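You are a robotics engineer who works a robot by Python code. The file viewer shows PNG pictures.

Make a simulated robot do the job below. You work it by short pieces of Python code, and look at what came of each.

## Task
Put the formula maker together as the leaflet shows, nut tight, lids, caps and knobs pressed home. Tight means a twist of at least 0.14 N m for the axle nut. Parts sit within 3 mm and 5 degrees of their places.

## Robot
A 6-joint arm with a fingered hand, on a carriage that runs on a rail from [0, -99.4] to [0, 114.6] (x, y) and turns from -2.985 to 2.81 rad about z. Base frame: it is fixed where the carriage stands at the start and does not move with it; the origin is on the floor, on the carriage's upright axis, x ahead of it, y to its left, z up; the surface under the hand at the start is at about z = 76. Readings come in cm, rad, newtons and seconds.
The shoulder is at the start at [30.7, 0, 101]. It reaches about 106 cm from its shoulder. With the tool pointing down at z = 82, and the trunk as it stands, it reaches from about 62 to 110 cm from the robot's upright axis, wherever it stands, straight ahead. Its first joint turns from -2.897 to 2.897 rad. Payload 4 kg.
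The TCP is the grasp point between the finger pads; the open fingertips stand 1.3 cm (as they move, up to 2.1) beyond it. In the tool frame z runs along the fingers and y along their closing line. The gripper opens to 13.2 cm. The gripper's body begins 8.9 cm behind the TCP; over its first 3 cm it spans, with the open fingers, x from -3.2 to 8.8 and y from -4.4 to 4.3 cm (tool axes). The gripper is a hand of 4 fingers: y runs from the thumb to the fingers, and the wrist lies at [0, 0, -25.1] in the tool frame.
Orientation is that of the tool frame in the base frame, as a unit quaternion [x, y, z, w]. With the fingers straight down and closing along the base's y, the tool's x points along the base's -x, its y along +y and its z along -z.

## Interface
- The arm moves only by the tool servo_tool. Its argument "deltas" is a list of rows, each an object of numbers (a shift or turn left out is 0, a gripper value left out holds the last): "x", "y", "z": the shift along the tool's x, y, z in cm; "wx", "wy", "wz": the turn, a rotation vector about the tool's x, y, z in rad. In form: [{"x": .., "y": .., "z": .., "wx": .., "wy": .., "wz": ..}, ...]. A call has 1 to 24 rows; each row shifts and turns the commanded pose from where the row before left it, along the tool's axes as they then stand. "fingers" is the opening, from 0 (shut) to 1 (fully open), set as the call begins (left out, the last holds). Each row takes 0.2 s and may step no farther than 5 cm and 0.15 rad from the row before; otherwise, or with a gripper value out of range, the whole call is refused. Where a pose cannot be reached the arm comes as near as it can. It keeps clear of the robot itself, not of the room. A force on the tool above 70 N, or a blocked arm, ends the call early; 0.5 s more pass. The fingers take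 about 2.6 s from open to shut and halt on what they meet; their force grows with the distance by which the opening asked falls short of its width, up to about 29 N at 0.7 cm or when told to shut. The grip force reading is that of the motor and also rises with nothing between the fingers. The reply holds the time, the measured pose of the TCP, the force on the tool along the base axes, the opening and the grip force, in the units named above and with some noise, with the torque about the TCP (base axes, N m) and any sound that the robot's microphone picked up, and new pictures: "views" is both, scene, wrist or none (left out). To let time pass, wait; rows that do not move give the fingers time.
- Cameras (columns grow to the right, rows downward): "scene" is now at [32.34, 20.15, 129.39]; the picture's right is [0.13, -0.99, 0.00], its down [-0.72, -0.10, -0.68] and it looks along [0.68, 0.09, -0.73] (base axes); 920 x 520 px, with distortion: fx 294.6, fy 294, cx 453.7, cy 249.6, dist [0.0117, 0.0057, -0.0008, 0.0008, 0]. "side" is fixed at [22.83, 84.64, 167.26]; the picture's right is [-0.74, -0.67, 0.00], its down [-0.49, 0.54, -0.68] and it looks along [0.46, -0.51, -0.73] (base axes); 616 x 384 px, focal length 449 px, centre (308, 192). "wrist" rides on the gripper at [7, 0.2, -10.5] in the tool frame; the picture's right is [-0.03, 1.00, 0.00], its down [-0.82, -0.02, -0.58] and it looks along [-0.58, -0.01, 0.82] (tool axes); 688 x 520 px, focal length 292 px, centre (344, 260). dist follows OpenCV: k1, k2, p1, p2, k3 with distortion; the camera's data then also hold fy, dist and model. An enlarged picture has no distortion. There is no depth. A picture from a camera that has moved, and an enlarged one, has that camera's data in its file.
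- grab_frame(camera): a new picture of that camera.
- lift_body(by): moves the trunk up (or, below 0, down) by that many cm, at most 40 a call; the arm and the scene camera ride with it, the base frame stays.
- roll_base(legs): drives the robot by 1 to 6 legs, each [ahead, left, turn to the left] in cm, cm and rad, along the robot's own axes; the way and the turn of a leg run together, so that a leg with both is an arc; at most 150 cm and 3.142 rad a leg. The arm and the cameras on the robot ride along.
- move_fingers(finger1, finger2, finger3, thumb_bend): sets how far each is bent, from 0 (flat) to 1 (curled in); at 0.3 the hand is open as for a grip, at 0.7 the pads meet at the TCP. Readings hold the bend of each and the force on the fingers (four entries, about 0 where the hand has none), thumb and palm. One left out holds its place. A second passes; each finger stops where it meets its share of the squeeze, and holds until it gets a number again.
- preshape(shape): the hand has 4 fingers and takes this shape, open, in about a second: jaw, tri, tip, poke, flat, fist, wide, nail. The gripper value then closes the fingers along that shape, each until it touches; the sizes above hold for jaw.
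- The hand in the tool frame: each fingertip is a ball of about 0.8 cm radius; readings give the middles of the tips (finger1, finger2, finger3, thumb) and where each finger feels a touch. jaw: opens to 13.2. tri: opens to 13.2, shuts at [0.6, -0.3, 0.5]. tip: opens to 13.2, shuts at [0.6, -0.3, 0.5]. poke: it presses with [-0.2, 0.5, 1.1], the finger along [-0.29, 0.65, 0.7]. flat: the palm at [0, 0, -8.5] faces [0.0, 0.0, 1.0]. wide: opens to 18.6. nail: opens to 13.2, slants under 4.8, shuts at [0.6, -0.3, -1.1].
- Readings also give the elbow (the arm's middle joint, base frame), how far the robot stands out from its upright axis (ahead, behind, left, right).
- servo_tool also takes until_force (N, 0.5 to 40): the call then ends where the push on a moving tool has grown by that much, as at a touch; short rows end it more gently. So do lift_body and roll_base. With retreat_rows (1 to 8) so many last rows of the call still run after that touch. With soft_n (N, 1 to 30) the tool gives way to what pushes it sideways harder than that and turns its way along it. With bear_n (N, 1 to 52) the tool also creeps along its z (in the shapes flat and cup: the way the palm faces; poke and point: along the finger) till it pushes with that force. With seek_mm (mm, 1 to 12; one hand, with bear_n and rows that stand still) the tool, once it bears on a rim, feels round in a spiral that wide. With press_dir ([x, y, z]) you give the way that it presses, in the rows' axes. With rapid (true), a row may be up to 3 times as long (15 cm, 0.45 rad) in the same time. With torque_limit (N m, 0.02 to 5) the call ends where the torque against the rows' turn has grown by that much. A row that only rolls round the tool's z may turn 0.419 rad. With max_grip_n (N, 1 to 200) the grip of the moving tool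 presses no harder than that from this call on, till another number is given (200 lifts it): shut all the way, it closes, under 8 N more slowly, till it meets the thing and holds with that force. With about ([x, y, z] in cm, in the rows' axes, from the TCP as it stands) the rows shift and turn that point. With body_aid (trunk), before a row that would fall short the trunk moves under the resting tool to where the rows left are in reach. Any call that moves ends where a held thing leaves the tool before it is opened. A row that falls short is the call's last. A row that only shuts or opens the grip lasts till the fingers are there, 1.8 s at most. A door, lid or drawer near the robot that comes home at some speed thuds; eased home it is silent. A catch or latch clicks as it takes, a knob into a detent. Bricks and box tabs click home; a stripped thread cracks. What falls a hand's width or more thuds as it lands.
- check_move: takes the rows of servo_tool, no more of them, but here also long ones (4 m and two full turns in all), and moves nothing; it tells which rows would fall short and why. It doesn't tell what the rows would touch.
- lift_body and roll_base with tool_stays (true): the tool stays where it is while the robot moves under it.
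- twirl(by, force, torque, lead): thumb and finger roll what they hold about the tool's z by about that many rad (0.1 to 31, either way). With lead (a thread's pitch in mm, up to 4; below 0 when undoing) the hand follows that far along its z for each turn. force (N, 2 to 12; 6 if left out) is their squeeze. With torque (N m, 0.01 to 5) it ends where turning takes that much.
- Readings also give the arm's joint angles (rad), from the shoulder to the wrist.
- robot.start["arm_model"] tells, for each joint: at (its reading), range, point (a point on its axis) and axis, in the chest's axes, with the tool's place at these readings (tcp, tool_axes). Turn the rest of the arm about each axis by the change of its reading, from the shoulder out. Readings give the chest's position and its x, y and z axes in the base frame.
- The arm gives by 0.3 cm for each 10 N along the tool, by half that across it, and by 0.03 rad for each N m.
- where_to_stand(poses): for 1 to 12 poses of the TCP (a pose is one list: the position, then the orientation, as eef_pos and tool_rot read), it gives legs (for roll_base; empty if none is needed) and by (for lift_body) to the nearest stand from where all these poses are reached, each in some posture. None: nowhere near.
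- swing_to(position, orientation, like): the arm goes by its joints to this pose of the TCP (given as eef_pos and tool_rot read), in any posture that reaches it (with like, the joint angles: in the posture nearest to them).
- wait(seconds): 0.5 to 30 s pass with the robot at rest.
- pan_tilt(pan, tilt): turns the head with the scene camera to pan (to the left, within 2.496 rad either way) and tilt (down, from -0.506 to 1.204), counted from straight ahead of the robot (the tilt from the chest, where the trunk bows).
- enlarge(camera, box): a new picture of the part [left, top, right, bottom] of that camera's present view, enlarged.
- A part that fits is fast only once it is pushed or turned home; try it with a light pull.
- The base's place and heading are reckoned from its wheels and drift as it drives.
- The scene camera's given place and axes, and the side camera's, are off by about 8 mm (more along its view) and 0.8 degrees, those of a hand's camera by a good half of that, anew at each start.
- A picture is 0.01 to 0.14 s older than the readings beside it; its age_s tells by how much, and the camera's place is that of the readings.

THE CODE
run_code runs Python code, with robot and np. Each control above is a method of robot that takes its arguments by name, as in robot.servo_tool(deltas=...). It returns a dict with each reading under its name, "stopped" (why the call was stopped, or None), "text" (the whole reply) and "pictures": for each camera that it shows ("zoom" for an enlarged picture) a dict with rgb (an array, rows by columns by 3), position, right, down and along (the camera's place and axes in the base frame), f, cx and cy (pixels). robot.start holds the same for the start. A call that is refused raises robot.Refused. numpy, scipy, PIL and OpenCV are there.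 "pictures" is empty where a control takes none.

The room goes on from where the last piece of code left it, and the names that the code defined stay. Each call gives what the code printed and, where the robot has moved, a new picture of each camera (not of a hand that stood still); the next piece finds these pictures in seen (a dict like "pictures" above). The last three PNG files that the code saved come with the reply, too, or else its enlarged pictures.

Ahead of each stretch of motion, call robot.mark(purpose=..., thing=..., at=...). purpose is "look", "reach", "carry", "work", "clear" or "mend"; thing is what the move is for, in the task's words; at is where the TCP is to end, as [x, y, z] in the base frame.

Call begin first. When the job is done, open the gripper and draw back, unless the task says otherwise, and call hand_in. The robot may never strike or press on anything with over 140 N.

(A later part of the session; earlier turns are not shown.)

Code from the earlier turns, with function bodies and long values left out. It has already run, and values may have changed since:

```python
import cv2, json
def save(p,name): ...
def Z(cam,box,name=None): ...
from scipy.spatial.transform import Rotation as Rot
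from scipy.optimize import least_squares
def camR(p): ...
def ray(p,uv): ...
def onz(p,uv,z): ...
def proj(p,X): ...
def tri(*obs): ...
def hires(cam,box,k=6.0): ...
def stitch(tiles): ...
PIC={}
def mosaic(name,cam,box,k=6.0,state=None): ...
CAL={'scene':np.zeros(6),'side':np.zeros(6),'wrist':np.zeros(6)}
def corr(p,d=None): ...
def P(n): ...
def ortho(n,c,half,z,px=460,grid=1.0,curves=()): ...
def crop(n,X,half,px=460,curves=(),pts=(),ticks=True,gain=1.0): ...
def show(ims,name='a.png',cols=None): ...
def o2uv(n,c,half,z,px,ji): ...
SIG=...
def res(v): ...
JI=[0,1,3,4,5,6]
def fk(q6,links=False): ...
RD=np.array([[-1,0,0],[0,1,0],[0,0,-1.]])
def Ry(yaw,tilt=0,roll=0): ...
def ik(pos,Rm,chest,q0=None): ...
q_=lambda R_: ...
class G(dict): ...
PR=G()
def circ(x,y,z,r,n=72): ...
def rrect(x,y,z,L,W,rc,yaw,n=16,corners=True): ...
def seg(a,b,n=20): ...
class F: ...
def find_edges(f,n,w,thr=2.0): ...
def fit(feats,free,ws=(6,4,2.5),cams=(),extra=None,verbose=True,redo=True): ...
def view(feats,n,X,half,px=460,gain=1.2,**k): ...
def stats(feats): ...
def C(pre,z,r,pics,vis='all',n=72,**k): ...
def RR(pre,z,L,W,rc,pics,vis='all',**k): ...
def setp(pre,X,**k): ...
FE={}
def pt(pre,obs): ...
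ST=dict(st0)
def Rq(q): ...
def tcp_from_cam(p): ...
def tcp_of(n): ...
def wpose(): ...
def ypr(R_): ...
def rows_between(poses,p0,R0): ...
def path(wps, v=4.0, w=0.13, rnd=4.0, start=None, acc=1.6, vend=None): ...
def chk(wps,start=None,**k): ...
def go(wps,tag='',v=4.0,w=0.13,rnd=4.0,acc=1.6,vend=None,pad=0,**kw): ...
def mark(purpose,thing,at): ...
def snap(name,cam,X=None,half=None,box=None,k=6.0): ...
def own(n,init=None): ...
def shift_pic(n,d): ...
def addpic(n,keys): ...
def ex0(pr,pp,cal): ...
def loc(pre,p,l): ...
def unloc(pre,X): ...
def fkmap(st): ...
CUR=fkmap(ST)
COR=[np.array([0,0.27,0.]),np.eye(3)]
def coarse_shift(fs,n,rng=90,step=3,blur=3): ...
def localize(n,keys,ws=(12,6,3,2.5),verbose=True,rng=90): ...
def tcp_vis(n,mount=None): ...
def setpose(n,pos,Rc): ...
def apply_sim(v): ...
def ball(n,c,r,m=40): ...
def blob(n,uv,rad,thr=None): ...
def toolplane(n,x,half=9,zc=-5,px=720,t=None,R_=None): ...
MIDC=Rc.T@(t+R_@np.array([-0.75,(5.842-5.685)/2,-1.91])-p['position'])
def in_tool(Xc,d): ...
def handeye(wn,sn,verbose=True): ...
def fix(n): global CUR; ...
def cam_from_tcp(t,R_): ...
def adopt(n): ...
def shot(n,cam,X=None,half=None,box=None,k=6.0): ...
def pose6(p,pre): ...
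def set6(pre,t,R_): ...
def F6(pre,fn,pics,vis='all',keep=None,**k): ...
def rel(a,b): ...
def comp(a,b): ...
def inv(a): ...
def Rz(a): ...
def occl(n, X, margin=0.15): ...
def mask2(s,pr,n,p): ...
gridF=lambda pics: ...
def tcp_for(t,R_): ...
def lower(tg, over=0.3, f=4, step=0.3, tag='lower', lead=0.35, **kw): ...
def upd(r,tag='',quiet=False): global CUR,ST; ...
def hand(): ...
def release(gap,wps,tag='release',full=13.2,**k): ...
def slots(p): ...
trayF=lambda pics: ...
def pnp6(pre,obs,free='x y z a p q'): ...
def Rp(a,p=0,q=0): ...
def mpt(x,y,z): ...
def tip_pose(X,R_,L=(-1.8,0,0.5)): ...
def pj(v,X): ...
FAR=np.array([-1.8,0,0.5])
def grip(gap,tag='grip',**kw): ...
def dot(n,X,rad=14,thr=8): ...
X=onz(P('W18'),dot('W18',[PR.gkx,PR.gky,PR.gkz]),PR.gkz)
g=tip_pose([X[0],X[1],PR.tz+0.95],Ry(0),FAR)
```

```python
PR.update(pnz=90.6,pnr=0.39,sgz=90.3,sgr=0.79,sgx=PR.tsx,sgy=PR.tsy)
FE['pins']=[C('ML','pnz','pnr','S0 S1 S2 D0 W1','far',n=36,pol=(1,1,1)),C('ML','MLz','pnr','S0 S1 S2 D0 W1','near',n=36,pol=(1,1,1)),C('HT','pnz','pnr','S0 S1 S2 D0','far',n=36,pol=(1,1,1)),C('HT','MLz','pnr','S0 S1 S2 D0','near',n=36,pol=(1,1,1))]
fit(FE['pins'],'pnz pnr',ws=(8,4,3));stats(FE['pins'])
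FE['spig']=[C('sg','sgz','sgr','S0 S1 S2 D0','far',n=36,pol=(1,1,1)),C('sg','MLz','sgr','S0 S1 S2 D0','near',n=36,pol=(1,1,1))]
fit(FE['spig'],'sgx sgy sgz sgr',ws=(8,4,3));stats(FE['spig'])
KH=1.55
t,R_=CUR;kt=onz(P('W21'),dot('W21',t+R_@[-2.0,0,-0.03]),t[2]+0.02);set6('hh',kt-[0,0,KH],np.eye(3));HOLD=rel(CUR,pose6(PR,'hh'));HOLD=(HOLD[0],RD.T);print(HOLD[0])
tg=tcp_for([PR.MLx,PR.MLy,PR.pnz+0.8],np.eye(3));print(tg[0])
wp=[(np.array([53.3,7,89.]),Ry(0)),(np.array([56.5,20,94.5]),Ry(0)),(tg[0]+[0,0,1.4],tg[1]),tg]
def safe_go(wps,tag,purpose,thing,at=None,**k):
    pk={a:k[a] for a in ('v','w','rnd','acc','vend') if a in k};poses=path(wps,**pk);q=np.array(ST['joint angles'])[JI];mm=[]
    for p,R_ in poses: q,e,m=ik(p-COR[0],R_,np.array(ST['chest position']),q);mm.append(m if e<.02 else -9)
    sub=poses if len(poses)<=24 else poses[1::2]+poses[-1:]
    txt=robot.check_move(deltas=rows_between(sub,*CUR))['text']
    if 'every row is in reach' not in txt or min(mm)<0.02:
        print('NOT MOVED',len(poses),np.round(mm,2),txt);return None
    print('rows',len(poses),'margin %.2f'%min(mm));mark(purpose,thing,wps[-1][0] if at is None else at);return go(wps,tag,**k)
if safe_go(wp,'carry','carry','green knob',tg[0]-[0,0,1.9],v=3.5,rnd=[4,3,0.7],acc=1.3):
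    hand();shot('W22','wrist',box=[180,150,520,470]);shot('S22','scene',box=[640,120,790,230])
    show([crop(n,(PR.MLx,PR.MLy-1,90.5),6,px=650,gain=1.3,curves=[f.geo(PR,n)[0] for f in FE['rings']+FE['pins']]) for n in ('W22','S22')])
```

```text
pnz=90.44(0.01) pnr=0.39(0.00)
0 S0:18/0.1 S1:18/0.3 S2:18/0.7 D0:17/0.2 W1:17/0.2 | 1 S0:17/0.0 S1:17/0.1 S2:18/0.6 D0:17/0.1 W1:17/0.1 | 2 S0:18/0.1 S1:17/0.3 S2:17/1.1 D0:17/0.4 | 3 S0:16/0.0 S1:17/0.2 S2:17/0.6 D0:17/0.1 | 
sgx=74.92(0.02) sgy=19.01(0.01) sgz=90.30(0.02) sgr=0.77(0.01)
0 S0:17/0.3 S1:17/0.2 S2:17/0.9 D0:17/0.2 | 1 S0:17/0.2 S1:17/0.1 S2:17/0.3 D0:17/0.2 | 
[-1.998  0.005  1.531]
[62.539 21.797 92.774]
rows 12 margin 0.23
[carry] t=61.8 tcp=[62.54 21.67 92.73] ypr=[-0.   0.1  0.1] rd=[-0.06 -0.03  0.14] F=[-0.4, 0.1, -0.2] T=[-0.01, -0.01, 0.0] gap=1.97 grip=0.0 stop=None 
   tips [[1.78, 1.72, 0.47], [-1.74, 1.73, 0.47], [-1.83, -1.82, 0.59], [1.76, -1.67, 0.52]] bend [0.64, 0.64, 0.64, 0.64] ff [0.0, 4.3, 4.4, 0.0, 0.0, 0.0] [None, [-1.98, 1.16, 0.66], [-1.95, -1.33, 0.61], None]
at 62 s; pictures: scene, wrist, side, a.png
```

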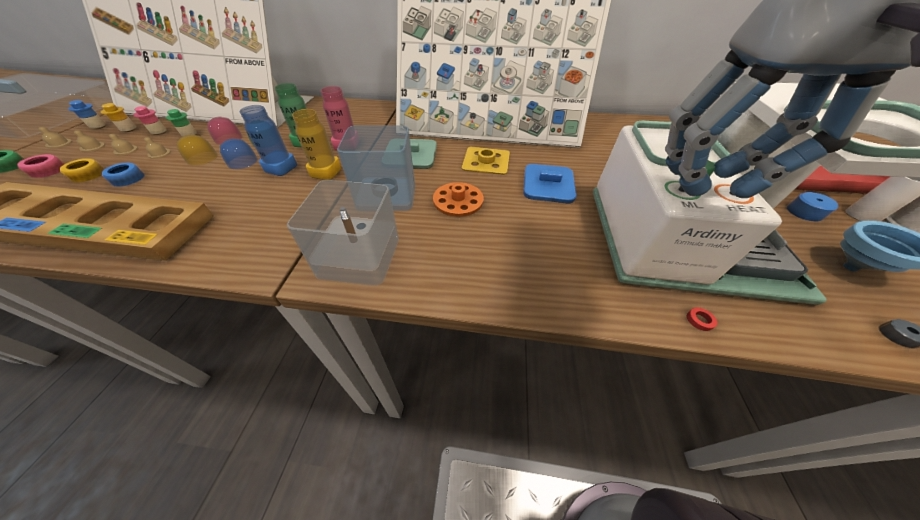

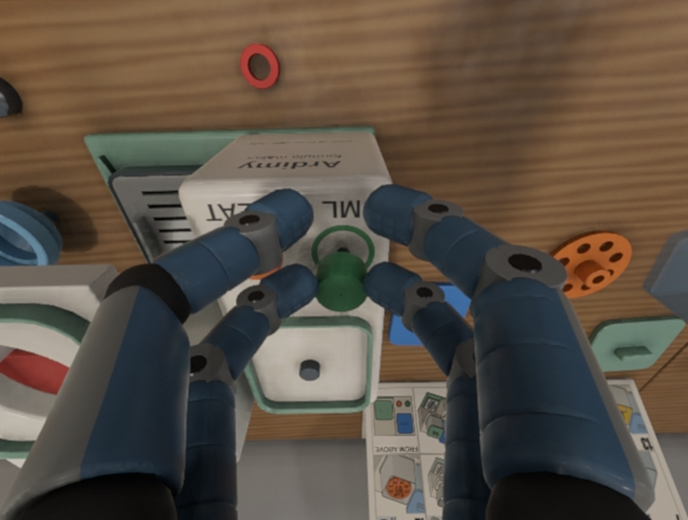

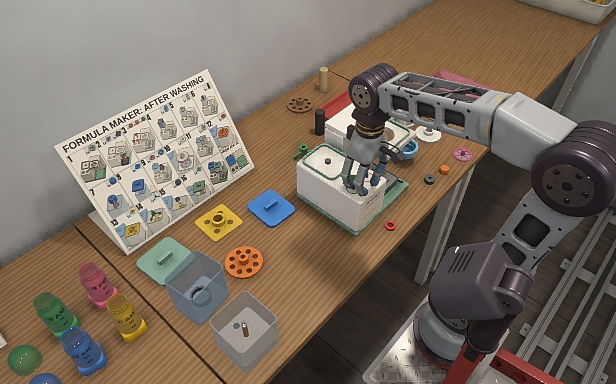

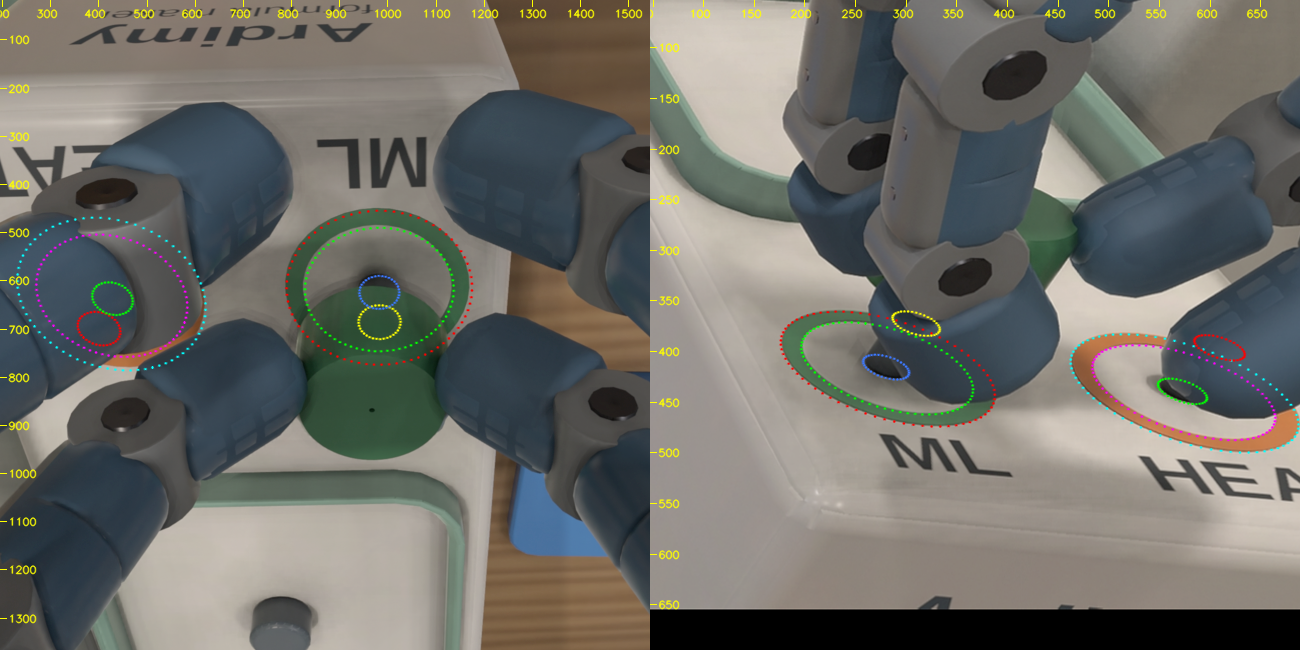

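```python
PR.update(knT=1.22,knB=1.33,knH=1.55)
def knobF(pics,col=(1,-0.3,0),pre='hh'): return [F6(pre,lambda p:circ(0,0,p.knH,p.knT),pics,'far'),F6(pre,lambda p:circ(0,0,p.knH,p.knT),pics,'near',wt=0.5),F6(pre,lambda p:circ(0,0,0,p.knB),pics,'near')]
set6('h2',[54.85,2.23,PR.tz],np.eye(3));PIC['W19']['occ']=False
fs=knobF('W19',pre='h2');d19=dot('W19',[54.85,2.23,PR.gkz])
dotx=lambda pre,obs:(lambda pr,pp,cal:np.concatenate([(proj(pp[n],pose6(pr,pre)[0]+pose6(pr,pre)[1]@[0,0,pr.knH])-uv)*2 for n,uv in obs.items()]))
fit(fs,'h2x h2y knT knB knH',ws=(10,5,3),extra=dotx('h2',{'W19':d19}));stats(fs);im0=view(fs,'W19',(54.85,2.23,77.3),2.5,px=450,gain=1.6)
fn=[C('ML','MLz','MLr','W22','near',pol=(1,1,1)),C('ML','MLz','MLri','W22','near',pol=(-1,-1,-1))]+addpic('W22',['spig']);PIC['W22']['occ']=False
fit(fn,[],ws=(12,6,3),cams=('W22',));stats(fn);fix('W22')
set6('hh',*comp(CUR,HOLD));d=dot('W22',pose6(PR,'hh')[0]+[0,0,PR.knH]);PIC['W22']['occ']=True
fs=knobF('W22');fit(fs,'hhx hhy hhz hhp hhq',ws=(10,5,3),extra=dotx('hh',{'W22':d}));stats(fs)
HOLD=rel(CUR,pose6(PR,'hh'));print(HOLD[0],[PR.MLx,PR.MLy])
show([im0,view(fs+fn,'W22',(PR.MLx,PR.MLy,91),3,px=450,gain=1.6),crop('S22',(PR.MLx,PR.MLy,91.5),3,px=450,gain=1.6,curves=[f.geo(PR,'S22')[0] for f in fs])])
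```

```text
h2x=54.82(0.01) h2y=2.23(0.00) knT=1.19(0.00) knB=1.34(0.01) knH=1.58(0.02)
0 W19:38/0.2 | 1 W19:28/0.1 | 2 W19:30/0.1 | 

W22 [ 0.03   0.057 -0.115 -0.001  0.001 -0.001] [0.022 0.025 0.028 0.001 0.001 0.001]
0 W22:29/0.2 | 1 W22:30/0.2 | 2 W22:18/0.8 | 3 W22:17/0.2 | 
fix W22 tcp [62.529 21.708 92.859] [0.029 0.091 0.129] cor [0.036 0.084 0.031] [0.353 1.211 0.491]
hhx=64.49(0.02) hhy=21.72(0.01) hhz=91.36(0.02) hhp=2.46(0.27) hhq=0.35(0.31)
0 W22:32/0.1 | 1 W22:23/0.1 | 2 W22:27/0.2 | 
[-1.968  0.003  1.498] [np.float64(64.53721588386098), np.float64(21.802604681850504)]
at 62 s; pictures: a.png
```

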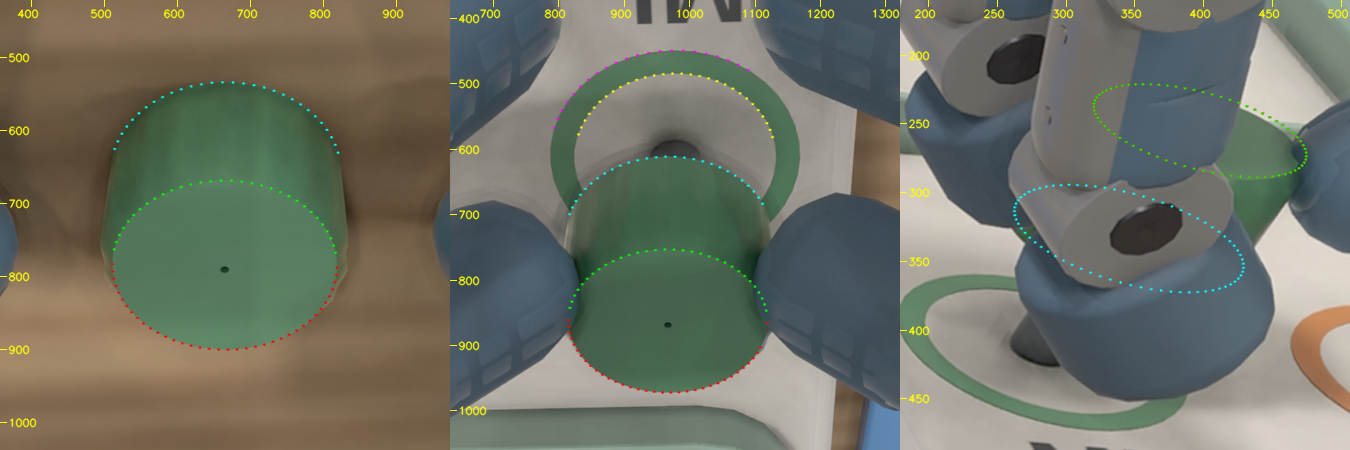

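```python
tg=tcp_for([PR.MLx,PR.MLy,PR.MLz+0.05],Rp(0,0.6,0.2));print(tg[0],ypr(tg[1]))
mark('carry','green knob',tg[0])
lower(tg,over=0.1,f=4,step=0.2,lead=0.25);hand()
shot('W23','wrist',box=[230,170,460,400])
set6('hh',*comp(CUR,HOLD));d=dot('W23',pose6(PR,'hh')[0]+[0,0,PR.knH])
fn=[C('ML','MLz','MLr','W23','near',pol=(1,1,1))]+addpic('W23',['spig']);fit(fn,[],ws=(12,6,3),cams=('W23',));stats(fn)
fs=knobF('W23');fit(fs,'hhx hhy hhz hhp hhq',ws=(16,8,3),extra=dotx('hh',{'W23':d}));stats(fs)
show([view(fs+fn,'W23',(PR.MLx,PR.MLy,90.5),3,px=500,gain=1.6)])
```

```text
[62.524 21.8   90.949] [ 0.006 -1.773 -0.026]
[lower] t=64.1 tcp=[62.4  21.84 91.02] ypr=[ 0.1 -1.8 -0.2] rd=[0.09 0.03 0.02] F=[-1.7, -0.9, 1.4] T=[-0.05, -0.06, 0.0] gap=2.00 grip=0.1 stop=None heard: snap
   tips [[1.78, 1.72, 0.47], [-1.74, 1.73, 0.47], [-1.89, -1.81, 0.46], [1.76, -1.67, 0.52]] bend [0.64, 0.64, 0.64, 0.64] ff [0.0, 6.0, 6.4, 0.0, 0.0, 0.0] [None, [-1.99, 1.25, 0.49], [-2.01, -1.31, 0.42], None]

W23 [-0.009  0.018  0.067  0.    -0.     0.   ] [0.02  0.022 0.033 0.001 0.001 0.001]
0 W23:26/0.2 | 1 W23:12/0.9 | 2 W23:17/0.1 | 
hhx=63.96(0.02) hhy=21.82(0.01) hhz=90.06(0.02) hhp=3.02(0.32) hhq=-0.10(0.37)
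0 W23:28/1.1 | 1 W23:17/1.3 | 2 W23:29/0.2 |
at 64 s; pictures: scene, wrist, side, a.png
```

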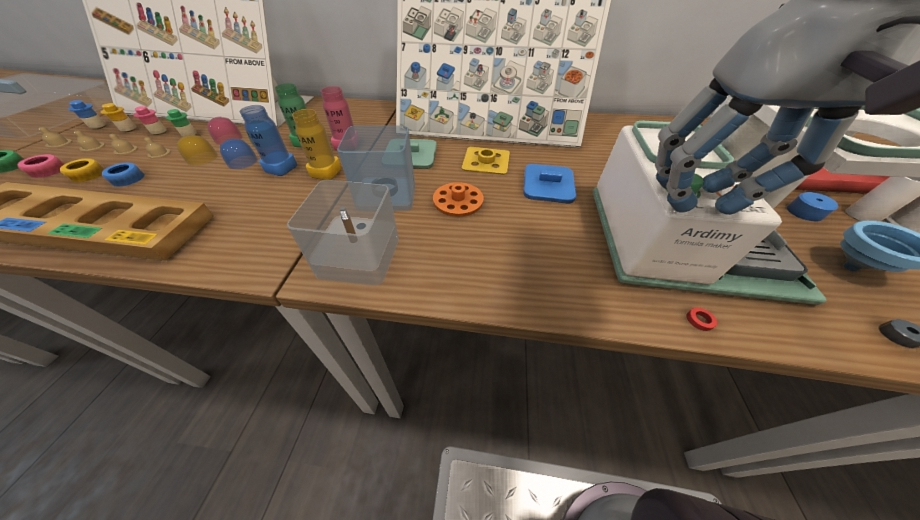

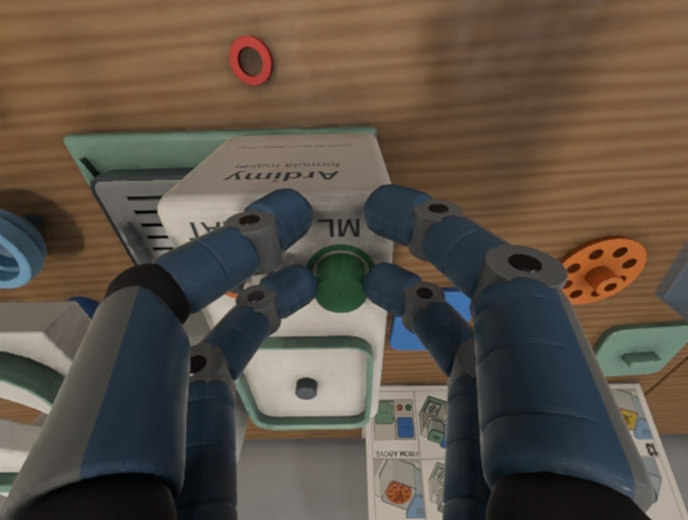

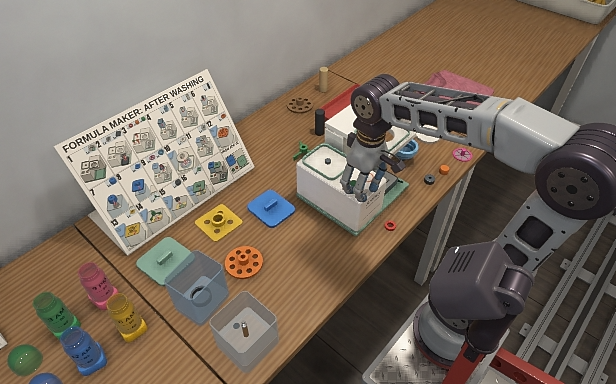

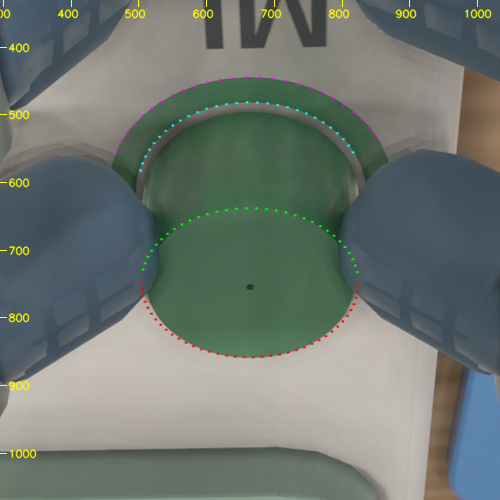

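```python
def zon(n,uv,xy):
    o,d=ray(P(n),uv);s=((np.array(xy)-o[:2])@d[:2])/(d[:2]@d[:2]);return o+s*d
print('knob top',zon('W23',d,[PR.MLx,PR.MLy]),'seated would be',PR.MLz+PR.knH)
def nudge(d,n,f,tag,**kw):
    p0,R0=CUR;poses=[(p0+np.array(d,float)*(i+1)/n,R0) for i in range(n)]
    return upd(robot.servo_tool(deltas=rows_between(poses,*CUR),until_force=f,**kw),tag)
mark('work','green knob',CUR[0]-[0,0,0.2])
nudge([0,0,-0.35],4,6,'press');hand()
shot('W24','wrist',box=[230,170,460,400]);fn=[C('ML','MLz','MLr','W24','near',pol=(1,1,1))]+addpic('W24',['spig']);fit(fn,[],ws=(12,6,3),cams=('W24',))
print('knob top',zon('W24',dot('W24',[PR.MLx,PR.MLy,91.05]),[PR.MLx,PR.MLy]))
show([crop('W24',(PR.MLx,PR.MLy,90.5),3,px=400,gain=1.6)])
```

```text
knob top [64.537 21.803 91.125] seated would be 91.03868806528496
[press] t=65.1 tcp=[62.42 21.77 90.78] ypr=[ 0.1 -1.8 -0.2] rd=[0.01 0.05 0.1 ] F=[-3.3, -0.3, 5.9] T=[0.03, -0.12, -0.01] gap=2.02 grip=0.1 stop=None 
   tips [[1.78, 1.72, 0.47], [-1.74, 1.73, 0.47], [-1.89, -1.81, 0.46], [1.76, -1.67, 0.52]] bend [0.64, 0.64, 0.64, 0.64] ff [0.0, 6.6, 7.8, 0.0, 0.0, 0.0] [None, [-1.92, 1.16, 0.53], [-1.94, -1.3, 0.53], None]

W24 [ 0.034  0.045 -0.004 -0.    -0.     0.   ] [0.02  0.022 0.035 0.001 0.001 0.001]
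knob top [64.537 21.803 91.109]
at 65 s; pictures: scene, wrist, side, a.png
```

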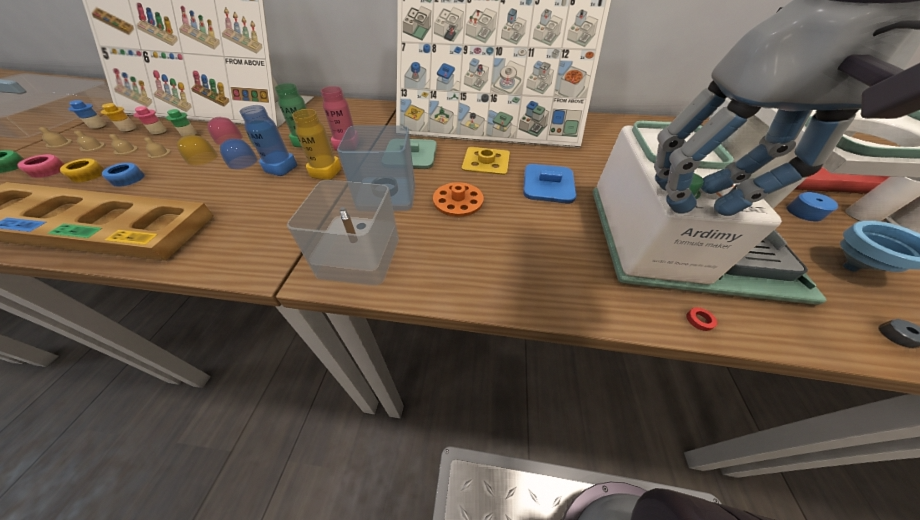

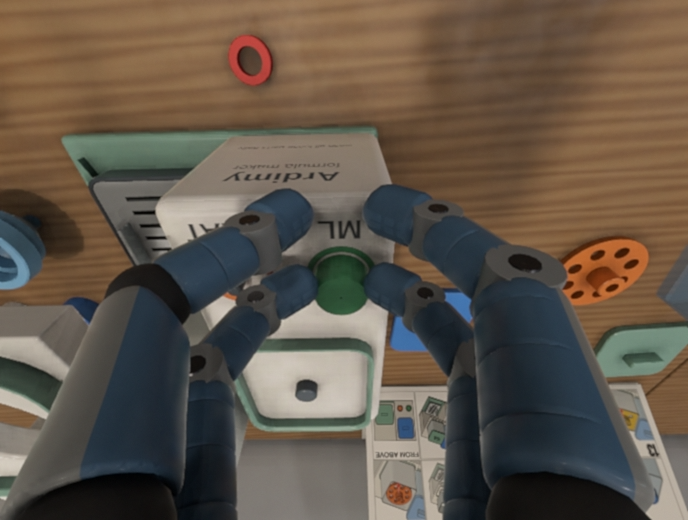

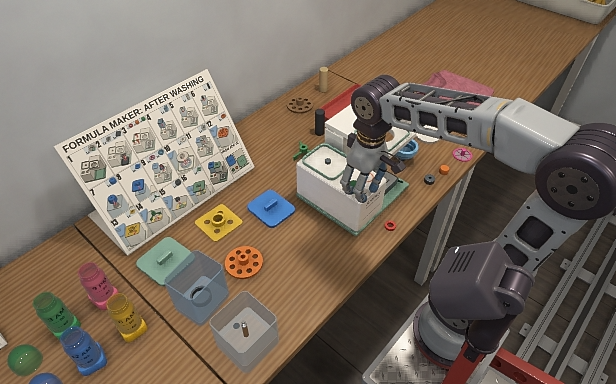

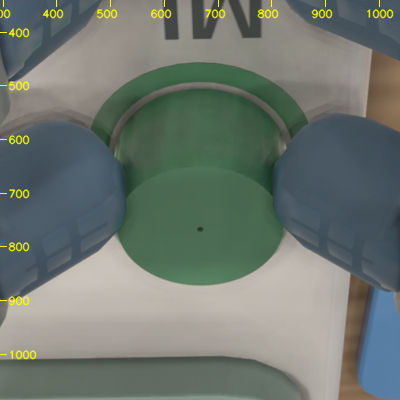

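```python
nudge([0.05,0,0.58],4,9,'pull',);hand()
shot('W25','wrist',box=[230,170,460,400]);fn=[C('ML','MLz','MLr','W25','near',pol=(1,1,1))]+addpic('W25',['spig']);fit(fn,[],ws=(12,6,3),cams=('W25',))
print('knob top',zon('W25',dot('W25',[PR.MLx,PR.MLy,91.15]),[PR.MLx,PR.MLy]))
show([crop('W25',(PR.MLx,PR.MLy,90.5),3,px=300,gain=1.6)])
```

```text
[pull] t=66.4 tcp=[62.47 21.77 91.1 ] ypr=[ 0.1 -1.7 -0.2] rd=[-0.06 -0.03 -0.05] F=[-3.7, -0.5, -0.4] T=[-0.05, 0.02, -0.01] gap=1.92 grip=0.1 stop=None 
   tips [[1.78, 1.72, 0.47], [-1.81, 1.84, 0.59], [-1.81, -1.82, 0.57], [1.76, -1.67, 0.52]] bend [0.64, 0.64, 0.64, 0.64] ff [0.0, 6.2, 6.6, 0.0, 0.0, 0.1] [None, [-1.92, 1.37, 0.53], [-2.03, -1.18, 0.57], None]

W25 [ 0.016 -0.025  0.067  0.    -0.     0.   ] [0.02  0.022 0.033 0.001 0.001 0.001]
knob top [64.537 21.802 91.095]
at 66 s; pictures: scene, wrist, side, a.png
```

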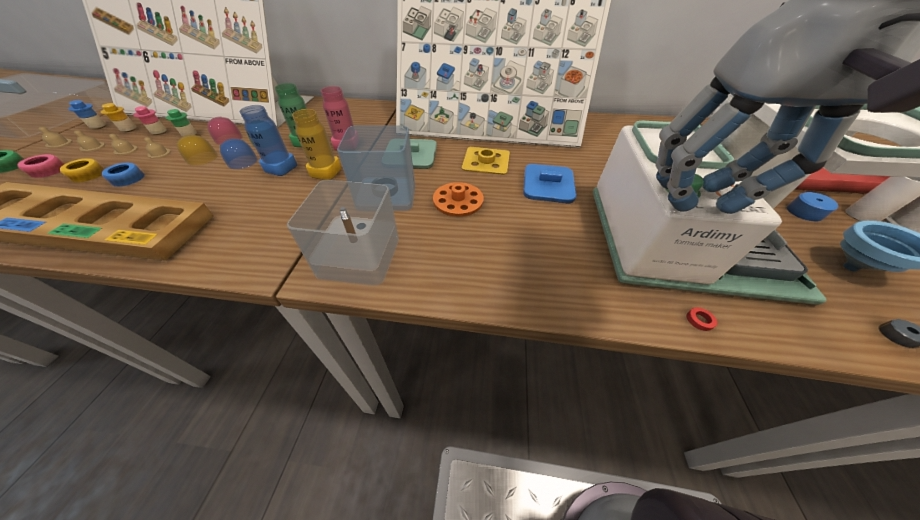

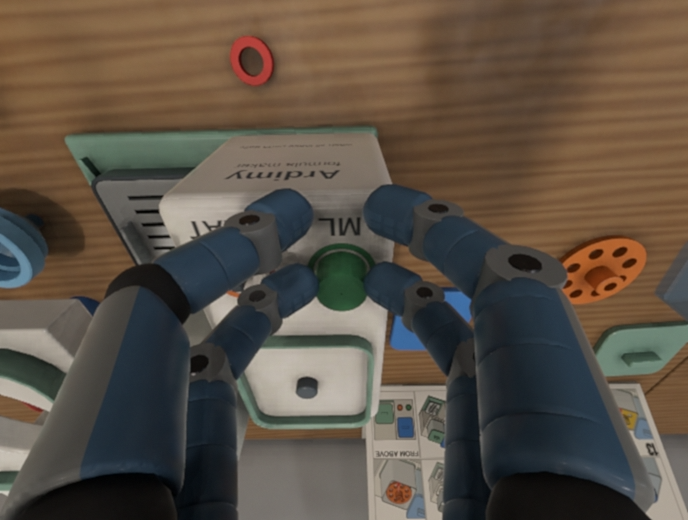

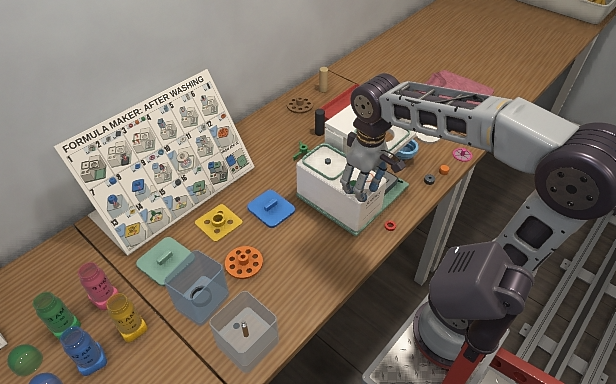

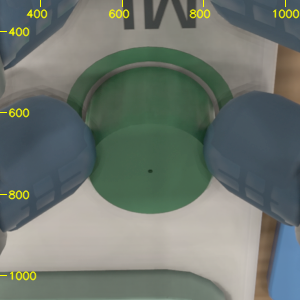

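```python
nudge([-0.05,0,0.35],3,2.5,'pull',);hand()
shot('W25','wrist',box=[230,170,460,400]);fn=[C('ML','MLz','MLr','W25','near',pol=(1,1,1))]+addpic('W25',['spig']);fit(fn,[],ws=(12,6,3),cams=('W25',))
print('knob top',zon('W25',dot('W25',[PR.MLx,PR.MLy,91.15]),[PR.MLx,PR.MLy]))
show([crop('W25',(PR.MLx,PR.MLy,90.5),3,px=300,gain=1.6)])
```

```text
[pull] t=67.7 tcp=[62.4  21.78 91.14] ypr=[ 0.1 -1.6 -0.2] rd=[ 0.02 -0.   -0.03] F=[-3.9, -0.7, -1.8] T=[0.0, 0.05, -0.03] gap=1.98 grip=0.1 stop=stopped in row 3: the force on the tool changed by as much as was asked; the commanded pose now lies on the row's line, as far along as the tool got 
   tips [[1.78, 1.72, 0.47], [-1.82, 1.79, 0.49], [-1.83, -1.79, 0.48], [1.76, -1.67, 0.52]] bend [0.64, 0.64, 0.64, 0.64] ff [0.0, 6.5, 7.0, 0.0, 0.0, 0.1] [None, [-2.01, 1.24, 0.51], [-2.05, -1.23, 0.56], None]

W25 [ 0.023  0.036  0.047  0.    -0.     0.   ] [0.02  0.022 0.032 0.001 0.001 0.001]
knob top [64.537 21.804 91.105]
at 68 s; pictures: scene, wrist, side, a.png
```

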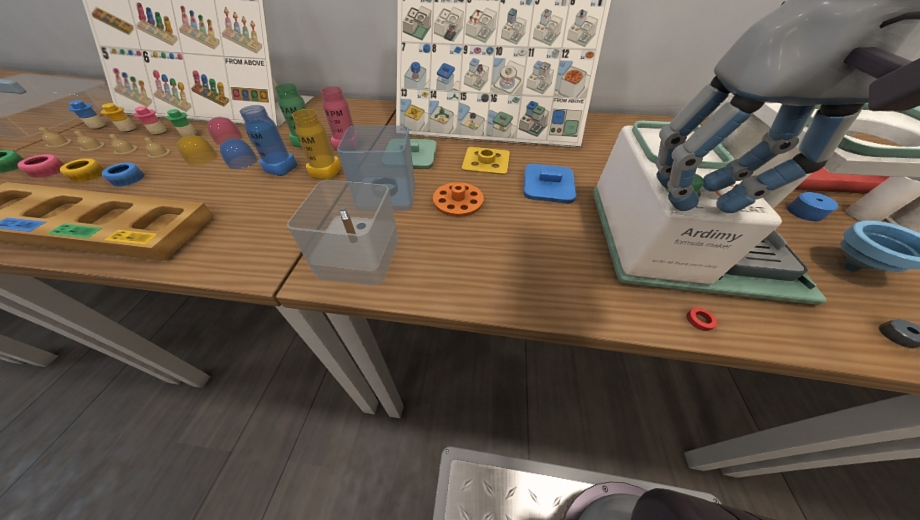

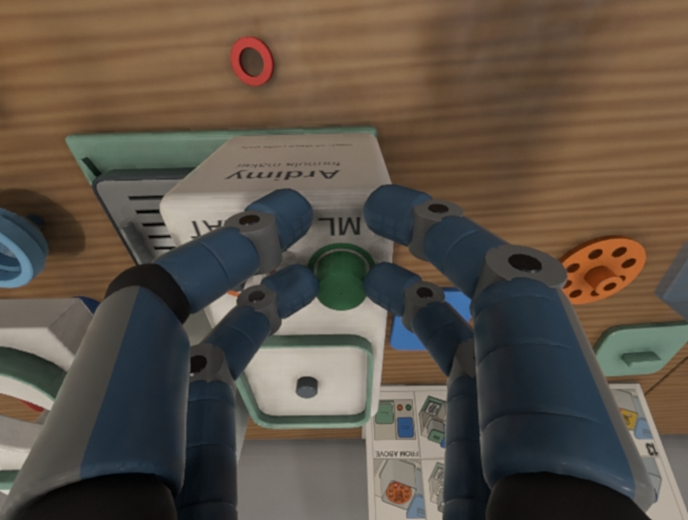

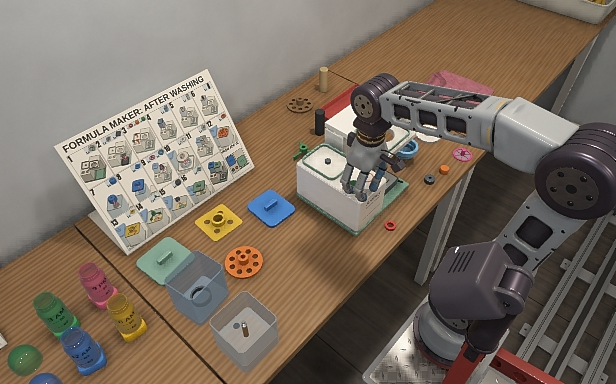

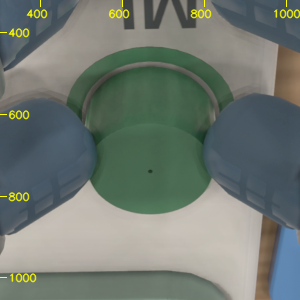

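```python
fix('W25')
mark('clear','green knob',CUR[0]+[-0.5,0,2.5])
release(3.9,[(CUR[0]+[-0.3,0,2.4],None)],v=1.5,acc=1.0,vend=1.0);hand()
g=tip_pose([PR.okx,PR.oky,PR.tz+0.95],Ry(10),FAR);print(g[0])
wp=[(np.array([55.3,19,94.5]),Ry(0)),(np.array([54.3,-4,87]),Ry(6)),(g[0]+[0,0,4.5],g[1]),(g[0]+[0,0,2.3],g[1])]
if safe_go(wp,'reach','reach','orange knob',g[0],v=4.5,rnd=[3,5,1]):
    shot('W26','wrist',box=[150,150,520,420]);PIC['W26']['occ']=False
    X=onz(P('W26'),dot('W26',[PR.okx,PR.oky,PR.gkz]),PR.gkz);print(X,PR.okx,PR.oky)
    show([crop('W26',X,7,px=500,gain=1.5,curves=[f.geo(PR,'W26')[0] for f in FE['nut']+FE['cover']+FE['mesh']])])
```

```text
fix W25 tcp [62.457 21.798 91.123] [ 0.082 -1.548 -0.204] cor [0.092 0.105 0.014] [0.43  1.361 0.304]
[release] t=69.3 tcp=[62.37 21.82 93.53] ypr=[ 0.  -1.8 -0.1] rd=[-0.15 -0.04  0.09] F=[0.3, 0.7, 0.1] T=[0.0, -0.01, -0.02] gap=3.94 grip=0.0 stop=None 
   tips [[1.75, 2.75, 0.53], [-1.82, 2.71, 0.52], [-1.79, -2.68, 0.5], [1.76, -2.73, 0.4]] bend [0.58, 0.58, 0.59, 0.58] ff [0.0, 0.0, 0.1, 0.0, 0.0, 0.1] 
[ 54.522 -11.626  77.94 ]
rows 13 margin 0.26
[reach] t=72.4 tcp=[ 54.47 -11.48  80.3 ] ypr=[10.1 -0.1  0.2] rd=[-0.03 -0.08  0.15] F=[-0.2, -0.1, 0.2] T=[-0.01, -0.01, -0.02] gap=3.96 grip=0.0 stop=None 
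[ 56.279 -11.284  78.034] 56.29432982256167 -11.312938549627793
at 72 s; pictures: scene, wrist, side, a.png
```

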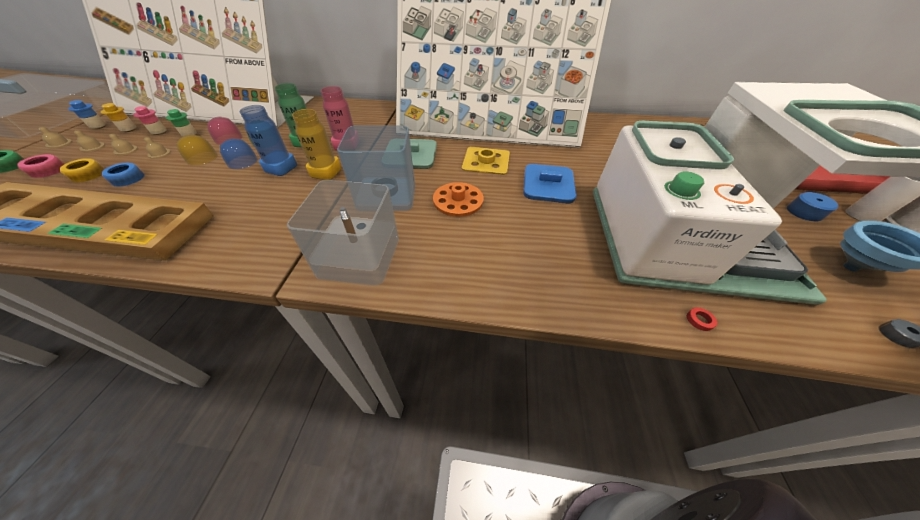

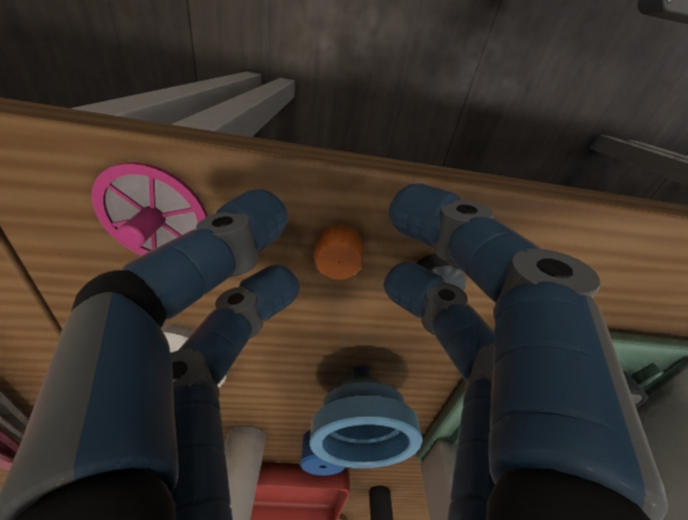

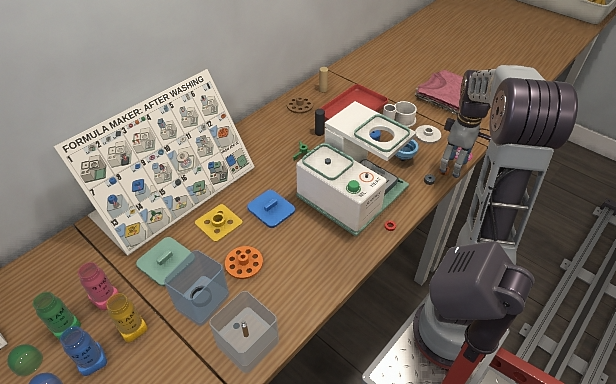

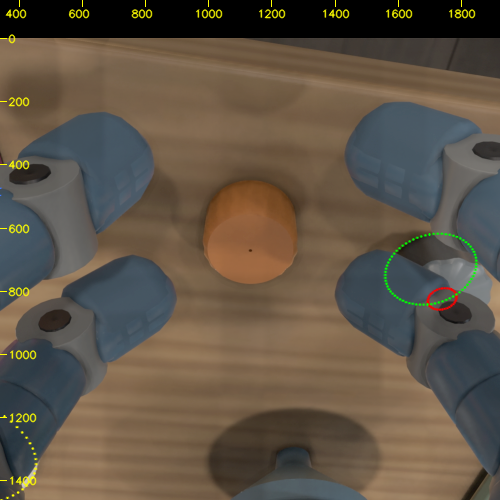

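```python
g=tip_pose([X[0],X[1],PR.tz+0.95],Ry(10),FAR+[0.1,0,0])
mark('reach','orange knob',g[0]);go([g],'down',v=1.0,acc=0.6)
grip(1.9)
shot('W27','wrist',box=[280,230,400,330]);PIC['W27']['occ']=False
kt=onz(P('W27'),dot('W27',[X[0],X[1],PR.gkz]),PR.gkz+0.03);HOLD=(rel(CUR,(kt-[0,0,PR.knH],np.eye(3)))[0],RD.T);print(HOLD[0])
if min(ST['finger forces'][1:3])>1 and abs(HOLD[0][0]+1.8)<0.45:
    tg=tcp_for([PR.HTx,PR.HTy,PR.pnz+0.9],Rz(-90));print(tg[0],ypr(tg[1]))
    wp=[(CUR[0]+[-0.3,0.3,4],Ry(5)),(np.array([53.3,2,89.]),Ry(-35)),(np.array([54.5,18.3,95.]),Ry(-78)),(tg[0]+[0,0,1.6],tg[1]),tg]
    if safe_go(wp,'carry','carry','orange knob',tg[0]-[0,0,1.9],v=3.8,w=0.14,rnd=[2,5,3,0.7],acc=1.2):
        hand();shot('W28','wrist',box=[180,150,520,420]);shot('S28','scene',box=[660,130,800,230])
        show([crop(n,(PR.HTx,PR.HTy+1,90.5),6,px=600,gain=1.3,curves=[f.geo(PR,n)[0] for f in FE['rings']+FE['pins']]) for n in ('W28','S28')])
```

```text
[down] t=73.8 tcp=[ 54.75 -11.77  77.94] ypr=[10.2 -0.1  0.1] rd=[-0.06 -0.01 -0.05] F=[0.1, 0.8, 0.3] T=[-0.02, -0.04, 0.0] gap=3.96 grip=0.0 stop=None 
[grip] t=75.1 tcp=[ 54.75 -11.77  77.94] ypr=[10.2 -0.1  0.1] rd=[-0.06 -0.02 -0.01] F=[0.4, 0.5, 0.2] T=[-0.03, 0.02, -0.02] gap=1.92 grip=0.1 stop=None mean force: [-0.16, -0.18, -0.03]
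   tips [[1.77, 0.61, -0.07], [-1.77, 1.94, 0.57], [-1.87, -1.84, 0.54], [1.73, -0.93, 0.18]] bend [0.72, 0.64, 0.64, 0.66] ff [0.0, 5.6, 5.7, 0.1, 0.1, 0.0] [None, [-1.98, 1.25, 0.47], [-1.78, -1.32, 0.54], None]
[-1.666 -0.016  1.461]
[64.55  18.26  92.804] [-90.   0.   0.]
rows 18 margin 0.28
[carry] t=79.4 tcp=[64.61 18.32 92.6 ] ypr=[-90.3  -0.2  -0.2] rd=[-0.11 -0.16  0.06] F=[-0.2, 0.8, -0.1] T=[-0.01, 0.01, 0.02] gap=1.82 grip=0.2 stop=None 
   tips [[1.8, 1.86, 0.49], [-1.77, 1.94, 0.57], [-1.81, -1.84, 0.59], [1.83, -1.68, 0.51]] bend [0.64, 0.63, 0.64, 0.65] ff [0.0, 7.2, 7.2, 0.0, 0.1, 0.0] [None, [-1.91, 1.33, 0.46], [-1.78, -1.28, 0.58], None]
at 79 s; pictures: scene, wrist, side, a.png
```

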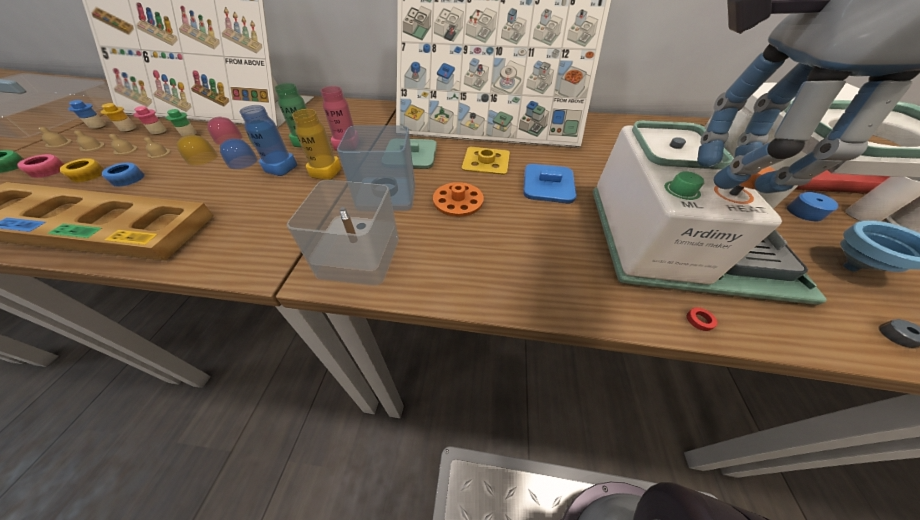

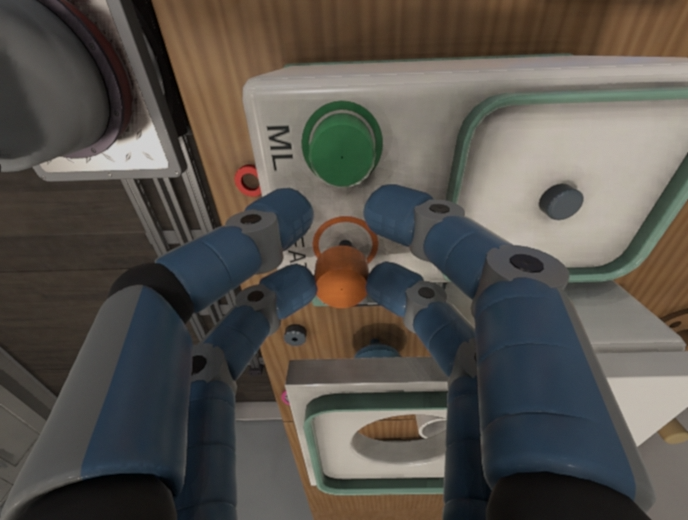

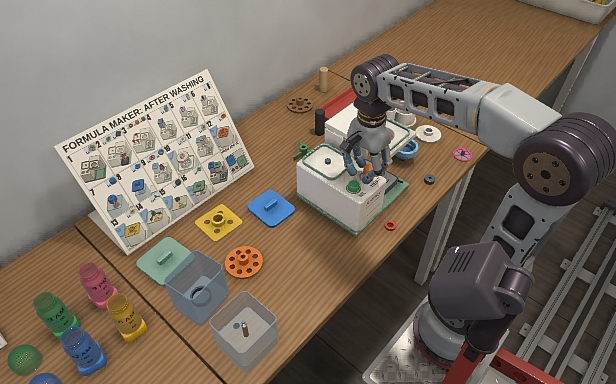

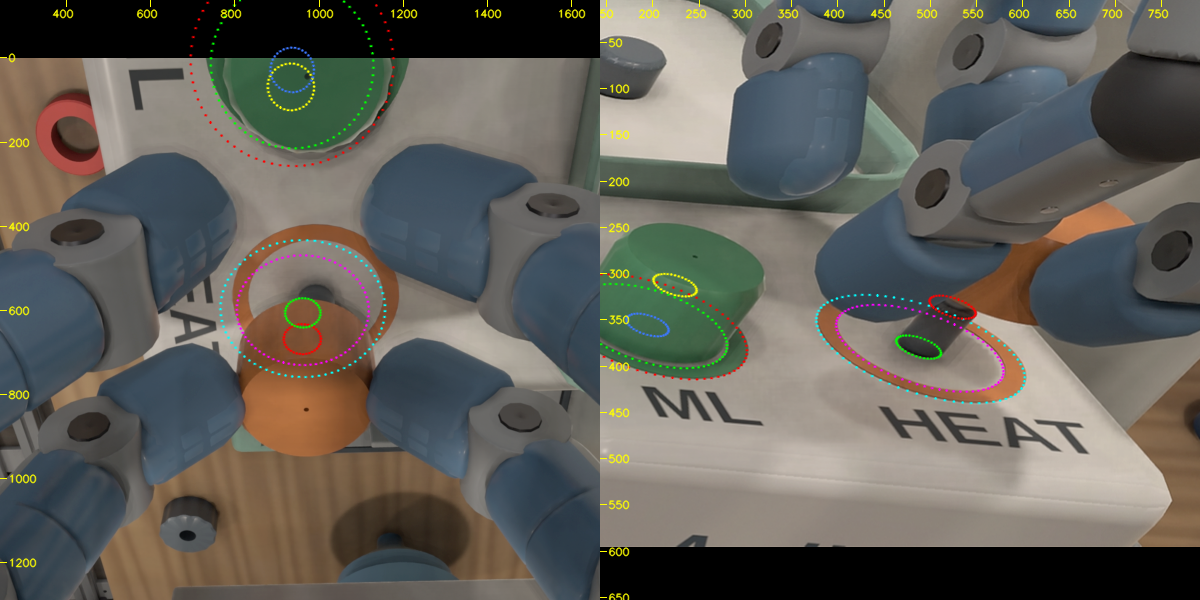

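```python
shot('W28','wrist',box=[220,40,620,500])
SIG['W28']=np.array([.5,.5,.5,.004,.004,.004])
fn=[C('HT','MLz','MLr','W28','near',pol=(0,1,1)),C('HT','MLz','MLri','W28','near',pol=(0,-1,-1)),C('ML','MLz','MLr','W28',pol=(1,1,1),keep=lambda X:X[:,1]>21)]+addpic('W28',['spig',('nut',(0,))])
sc,dx,dy=coarse_shift(fn,'W28',70);print(sc,dx,dy);CAL['W28'][:2]-=np.array([dx,dy])*16/1750
fit(fn,[],ws=(20,10,5,3),cams=('W28',));stats(fn)
t,R_=tcp_vis('W28');print(t,ypr(R_),'fk',fkmap(ST)[0],ypr(fkmap(ST)[1]),'read',ST['eef_pos'])
def handeye2(wn,usepins=True):
    def res(v):
        dw=v[3:9];out=[dw/SIG['wrist'],v[9:12]/0.002]
        for n in wn:
            t,R_=tcp_vis(n,dw);st=PIC[n]['state'];a,b=fkmap(st);c,d=tcp_from_cam(st['wpose']);rd=(np.array(st['eef_pos'])+c+a)/3
            out+=[(t-v[:3]-rd)/0.07,(Rot.from_matrix(R_@b.T).as_rotvec()-v[9:12])/0.0015]
        if usepins: out.append((in_tool(MIDC,dw)-[-0.75,0,-1.91])/[0.15,0.03,0.2])
        return np.concatenate(out)
    s=least_squares(res,np.zeros(12));sd=np.sqrt(np.diag(np.linalg.inv(s.jac.T@s.jac)));v=s.x
    print('off',v[:3],sd[:3],'mount',v[3:6],sd[3:6],v[6:9]*1000,'rot',v[9:]*1000,'mid',in_tool(MIDC,v[3:9]),'old',CAL['wrist'][:3],CAL['wrist'][3:]*1000)
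    for n,r_ in zip(wn,s.fun[9:9+6*len(wn)].reshape(-1,6)): print('  ',n,r_[:3]*0.07,r_[3:]*1.5)
    return v
PIC['W1']['state']['wpose']=PIC['W1']['wpose']
WN=['W1','W2','W3','W5','W7','W13','W17','W22','W25','W28']
v=handeye2(WN,False);v=handeye2(WN)
show([view(fn,'W28',(67,17,90),11,px=700)])
```

```text
1.3003810665737638 32 -40

W28 [-0.312  0.315  0.219  0.001  0.002  0.003] [0.011 0.01  0.007 0.001 0.001 0.001]
0 W28:19/0.1 | 1 W28:30/0.2 | 2 W28:47/0.2 | 3 W28:18/0.5 | 4 W28:16/0.7 | 5 W28:36/0.3 | 
[64.308 17.965 92.596] [-90.366  -0.173   0.029] fk [64.516 18.22  92.588] [-90.312  -0.273  -0.074] read [64.58, 18.19, 92.75]
off [-0.222  0.029 -0.023] [0.051 0.051 0.321] mount [ 0.133 -0.042  0.228] [0.053 0.192 0.262] [1.962 3.573 2.661] rot [-0.205 -0.499 -0.075] mid [-0.996  0.031 -1.893] old [ 0.097 -0.258  0.074] [-0.223  3.497  1.963]
   W1 [-0.049 -0.085  0.072] [ 0.011 -0.806  0.562]
   W2 [ 0.015 -0.024 -0.013] [-0.391  0.405 -0.264]
   W3 [ 0.023  0.078 -0.075] [ 0.103  1.829 -0.961]
   W5 [-0.065  0.081 -0.017] [0.259 0.094 0.171]
   W7 [0.002 0.031 0.01 ] [-0.166  0.225 -0.072]
   W13 [ 0.016 -0.066 -0.016] [ 0.053 -0.516 -1.009]
   W17 [ 0.003 -0.018 -0.047] [ 0.099  0.031 -0.106]
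   W22 [0.024 0.015 0.042] [ 0.038 -0.464  1.085]
   W25 [ 0.036 -0.009  0.045] [ 0.103 -0.311  0.896]
   W28 [-0.003 -0.004 -0.002] [-0.225 -0.769 -0.343]
off [-0.196  0.046 -0.036] [0.049 0.033 0.171] mount [ 0.11  -0.055  0.203] [0.031 0.107 0.141] [1.947 3.563 2.698] rot [-0.214 -0.485 -0.04 ] mid [-0.971  0.008 -1.906] old [ 0.097 -0.258  0.074] [-0.223  3.497  1.963]
   W1 [-0.049 -0.08   0.071] [ 0.008 -0.805  0.564]
   W2 [ 0.018 -0.024 -0.013] [-0.391  0.408 -0.262]
   W3 [ 0.026  0.078 -0.075] [ 0.103  1.832 -0.959]
   W5 [-0.067  0.088 -0.017] [0.255 0.093 0.173]
   W7 [0.001 0.038 0.011] [-0.172  0.226 -0.071]
   W13 [ 0.016 -0.06  -0.014] [ 0.046 -0.515 -1.008]
   W17 [ 0.002 -0.013 -0.048] [ 0.096  0.032 -0.104]
   W22 [0.023 0.021 0.042] [ 0.035 -0.463  1.087]
   W25 [ 0.035 -0.003  0.045] [ 0.098 -0.31   0.898]
   W28 [-0.006 -0.046 -0.002] [-0.2   -0.771 -0.341]
at 79 s; pictures: a.png
```

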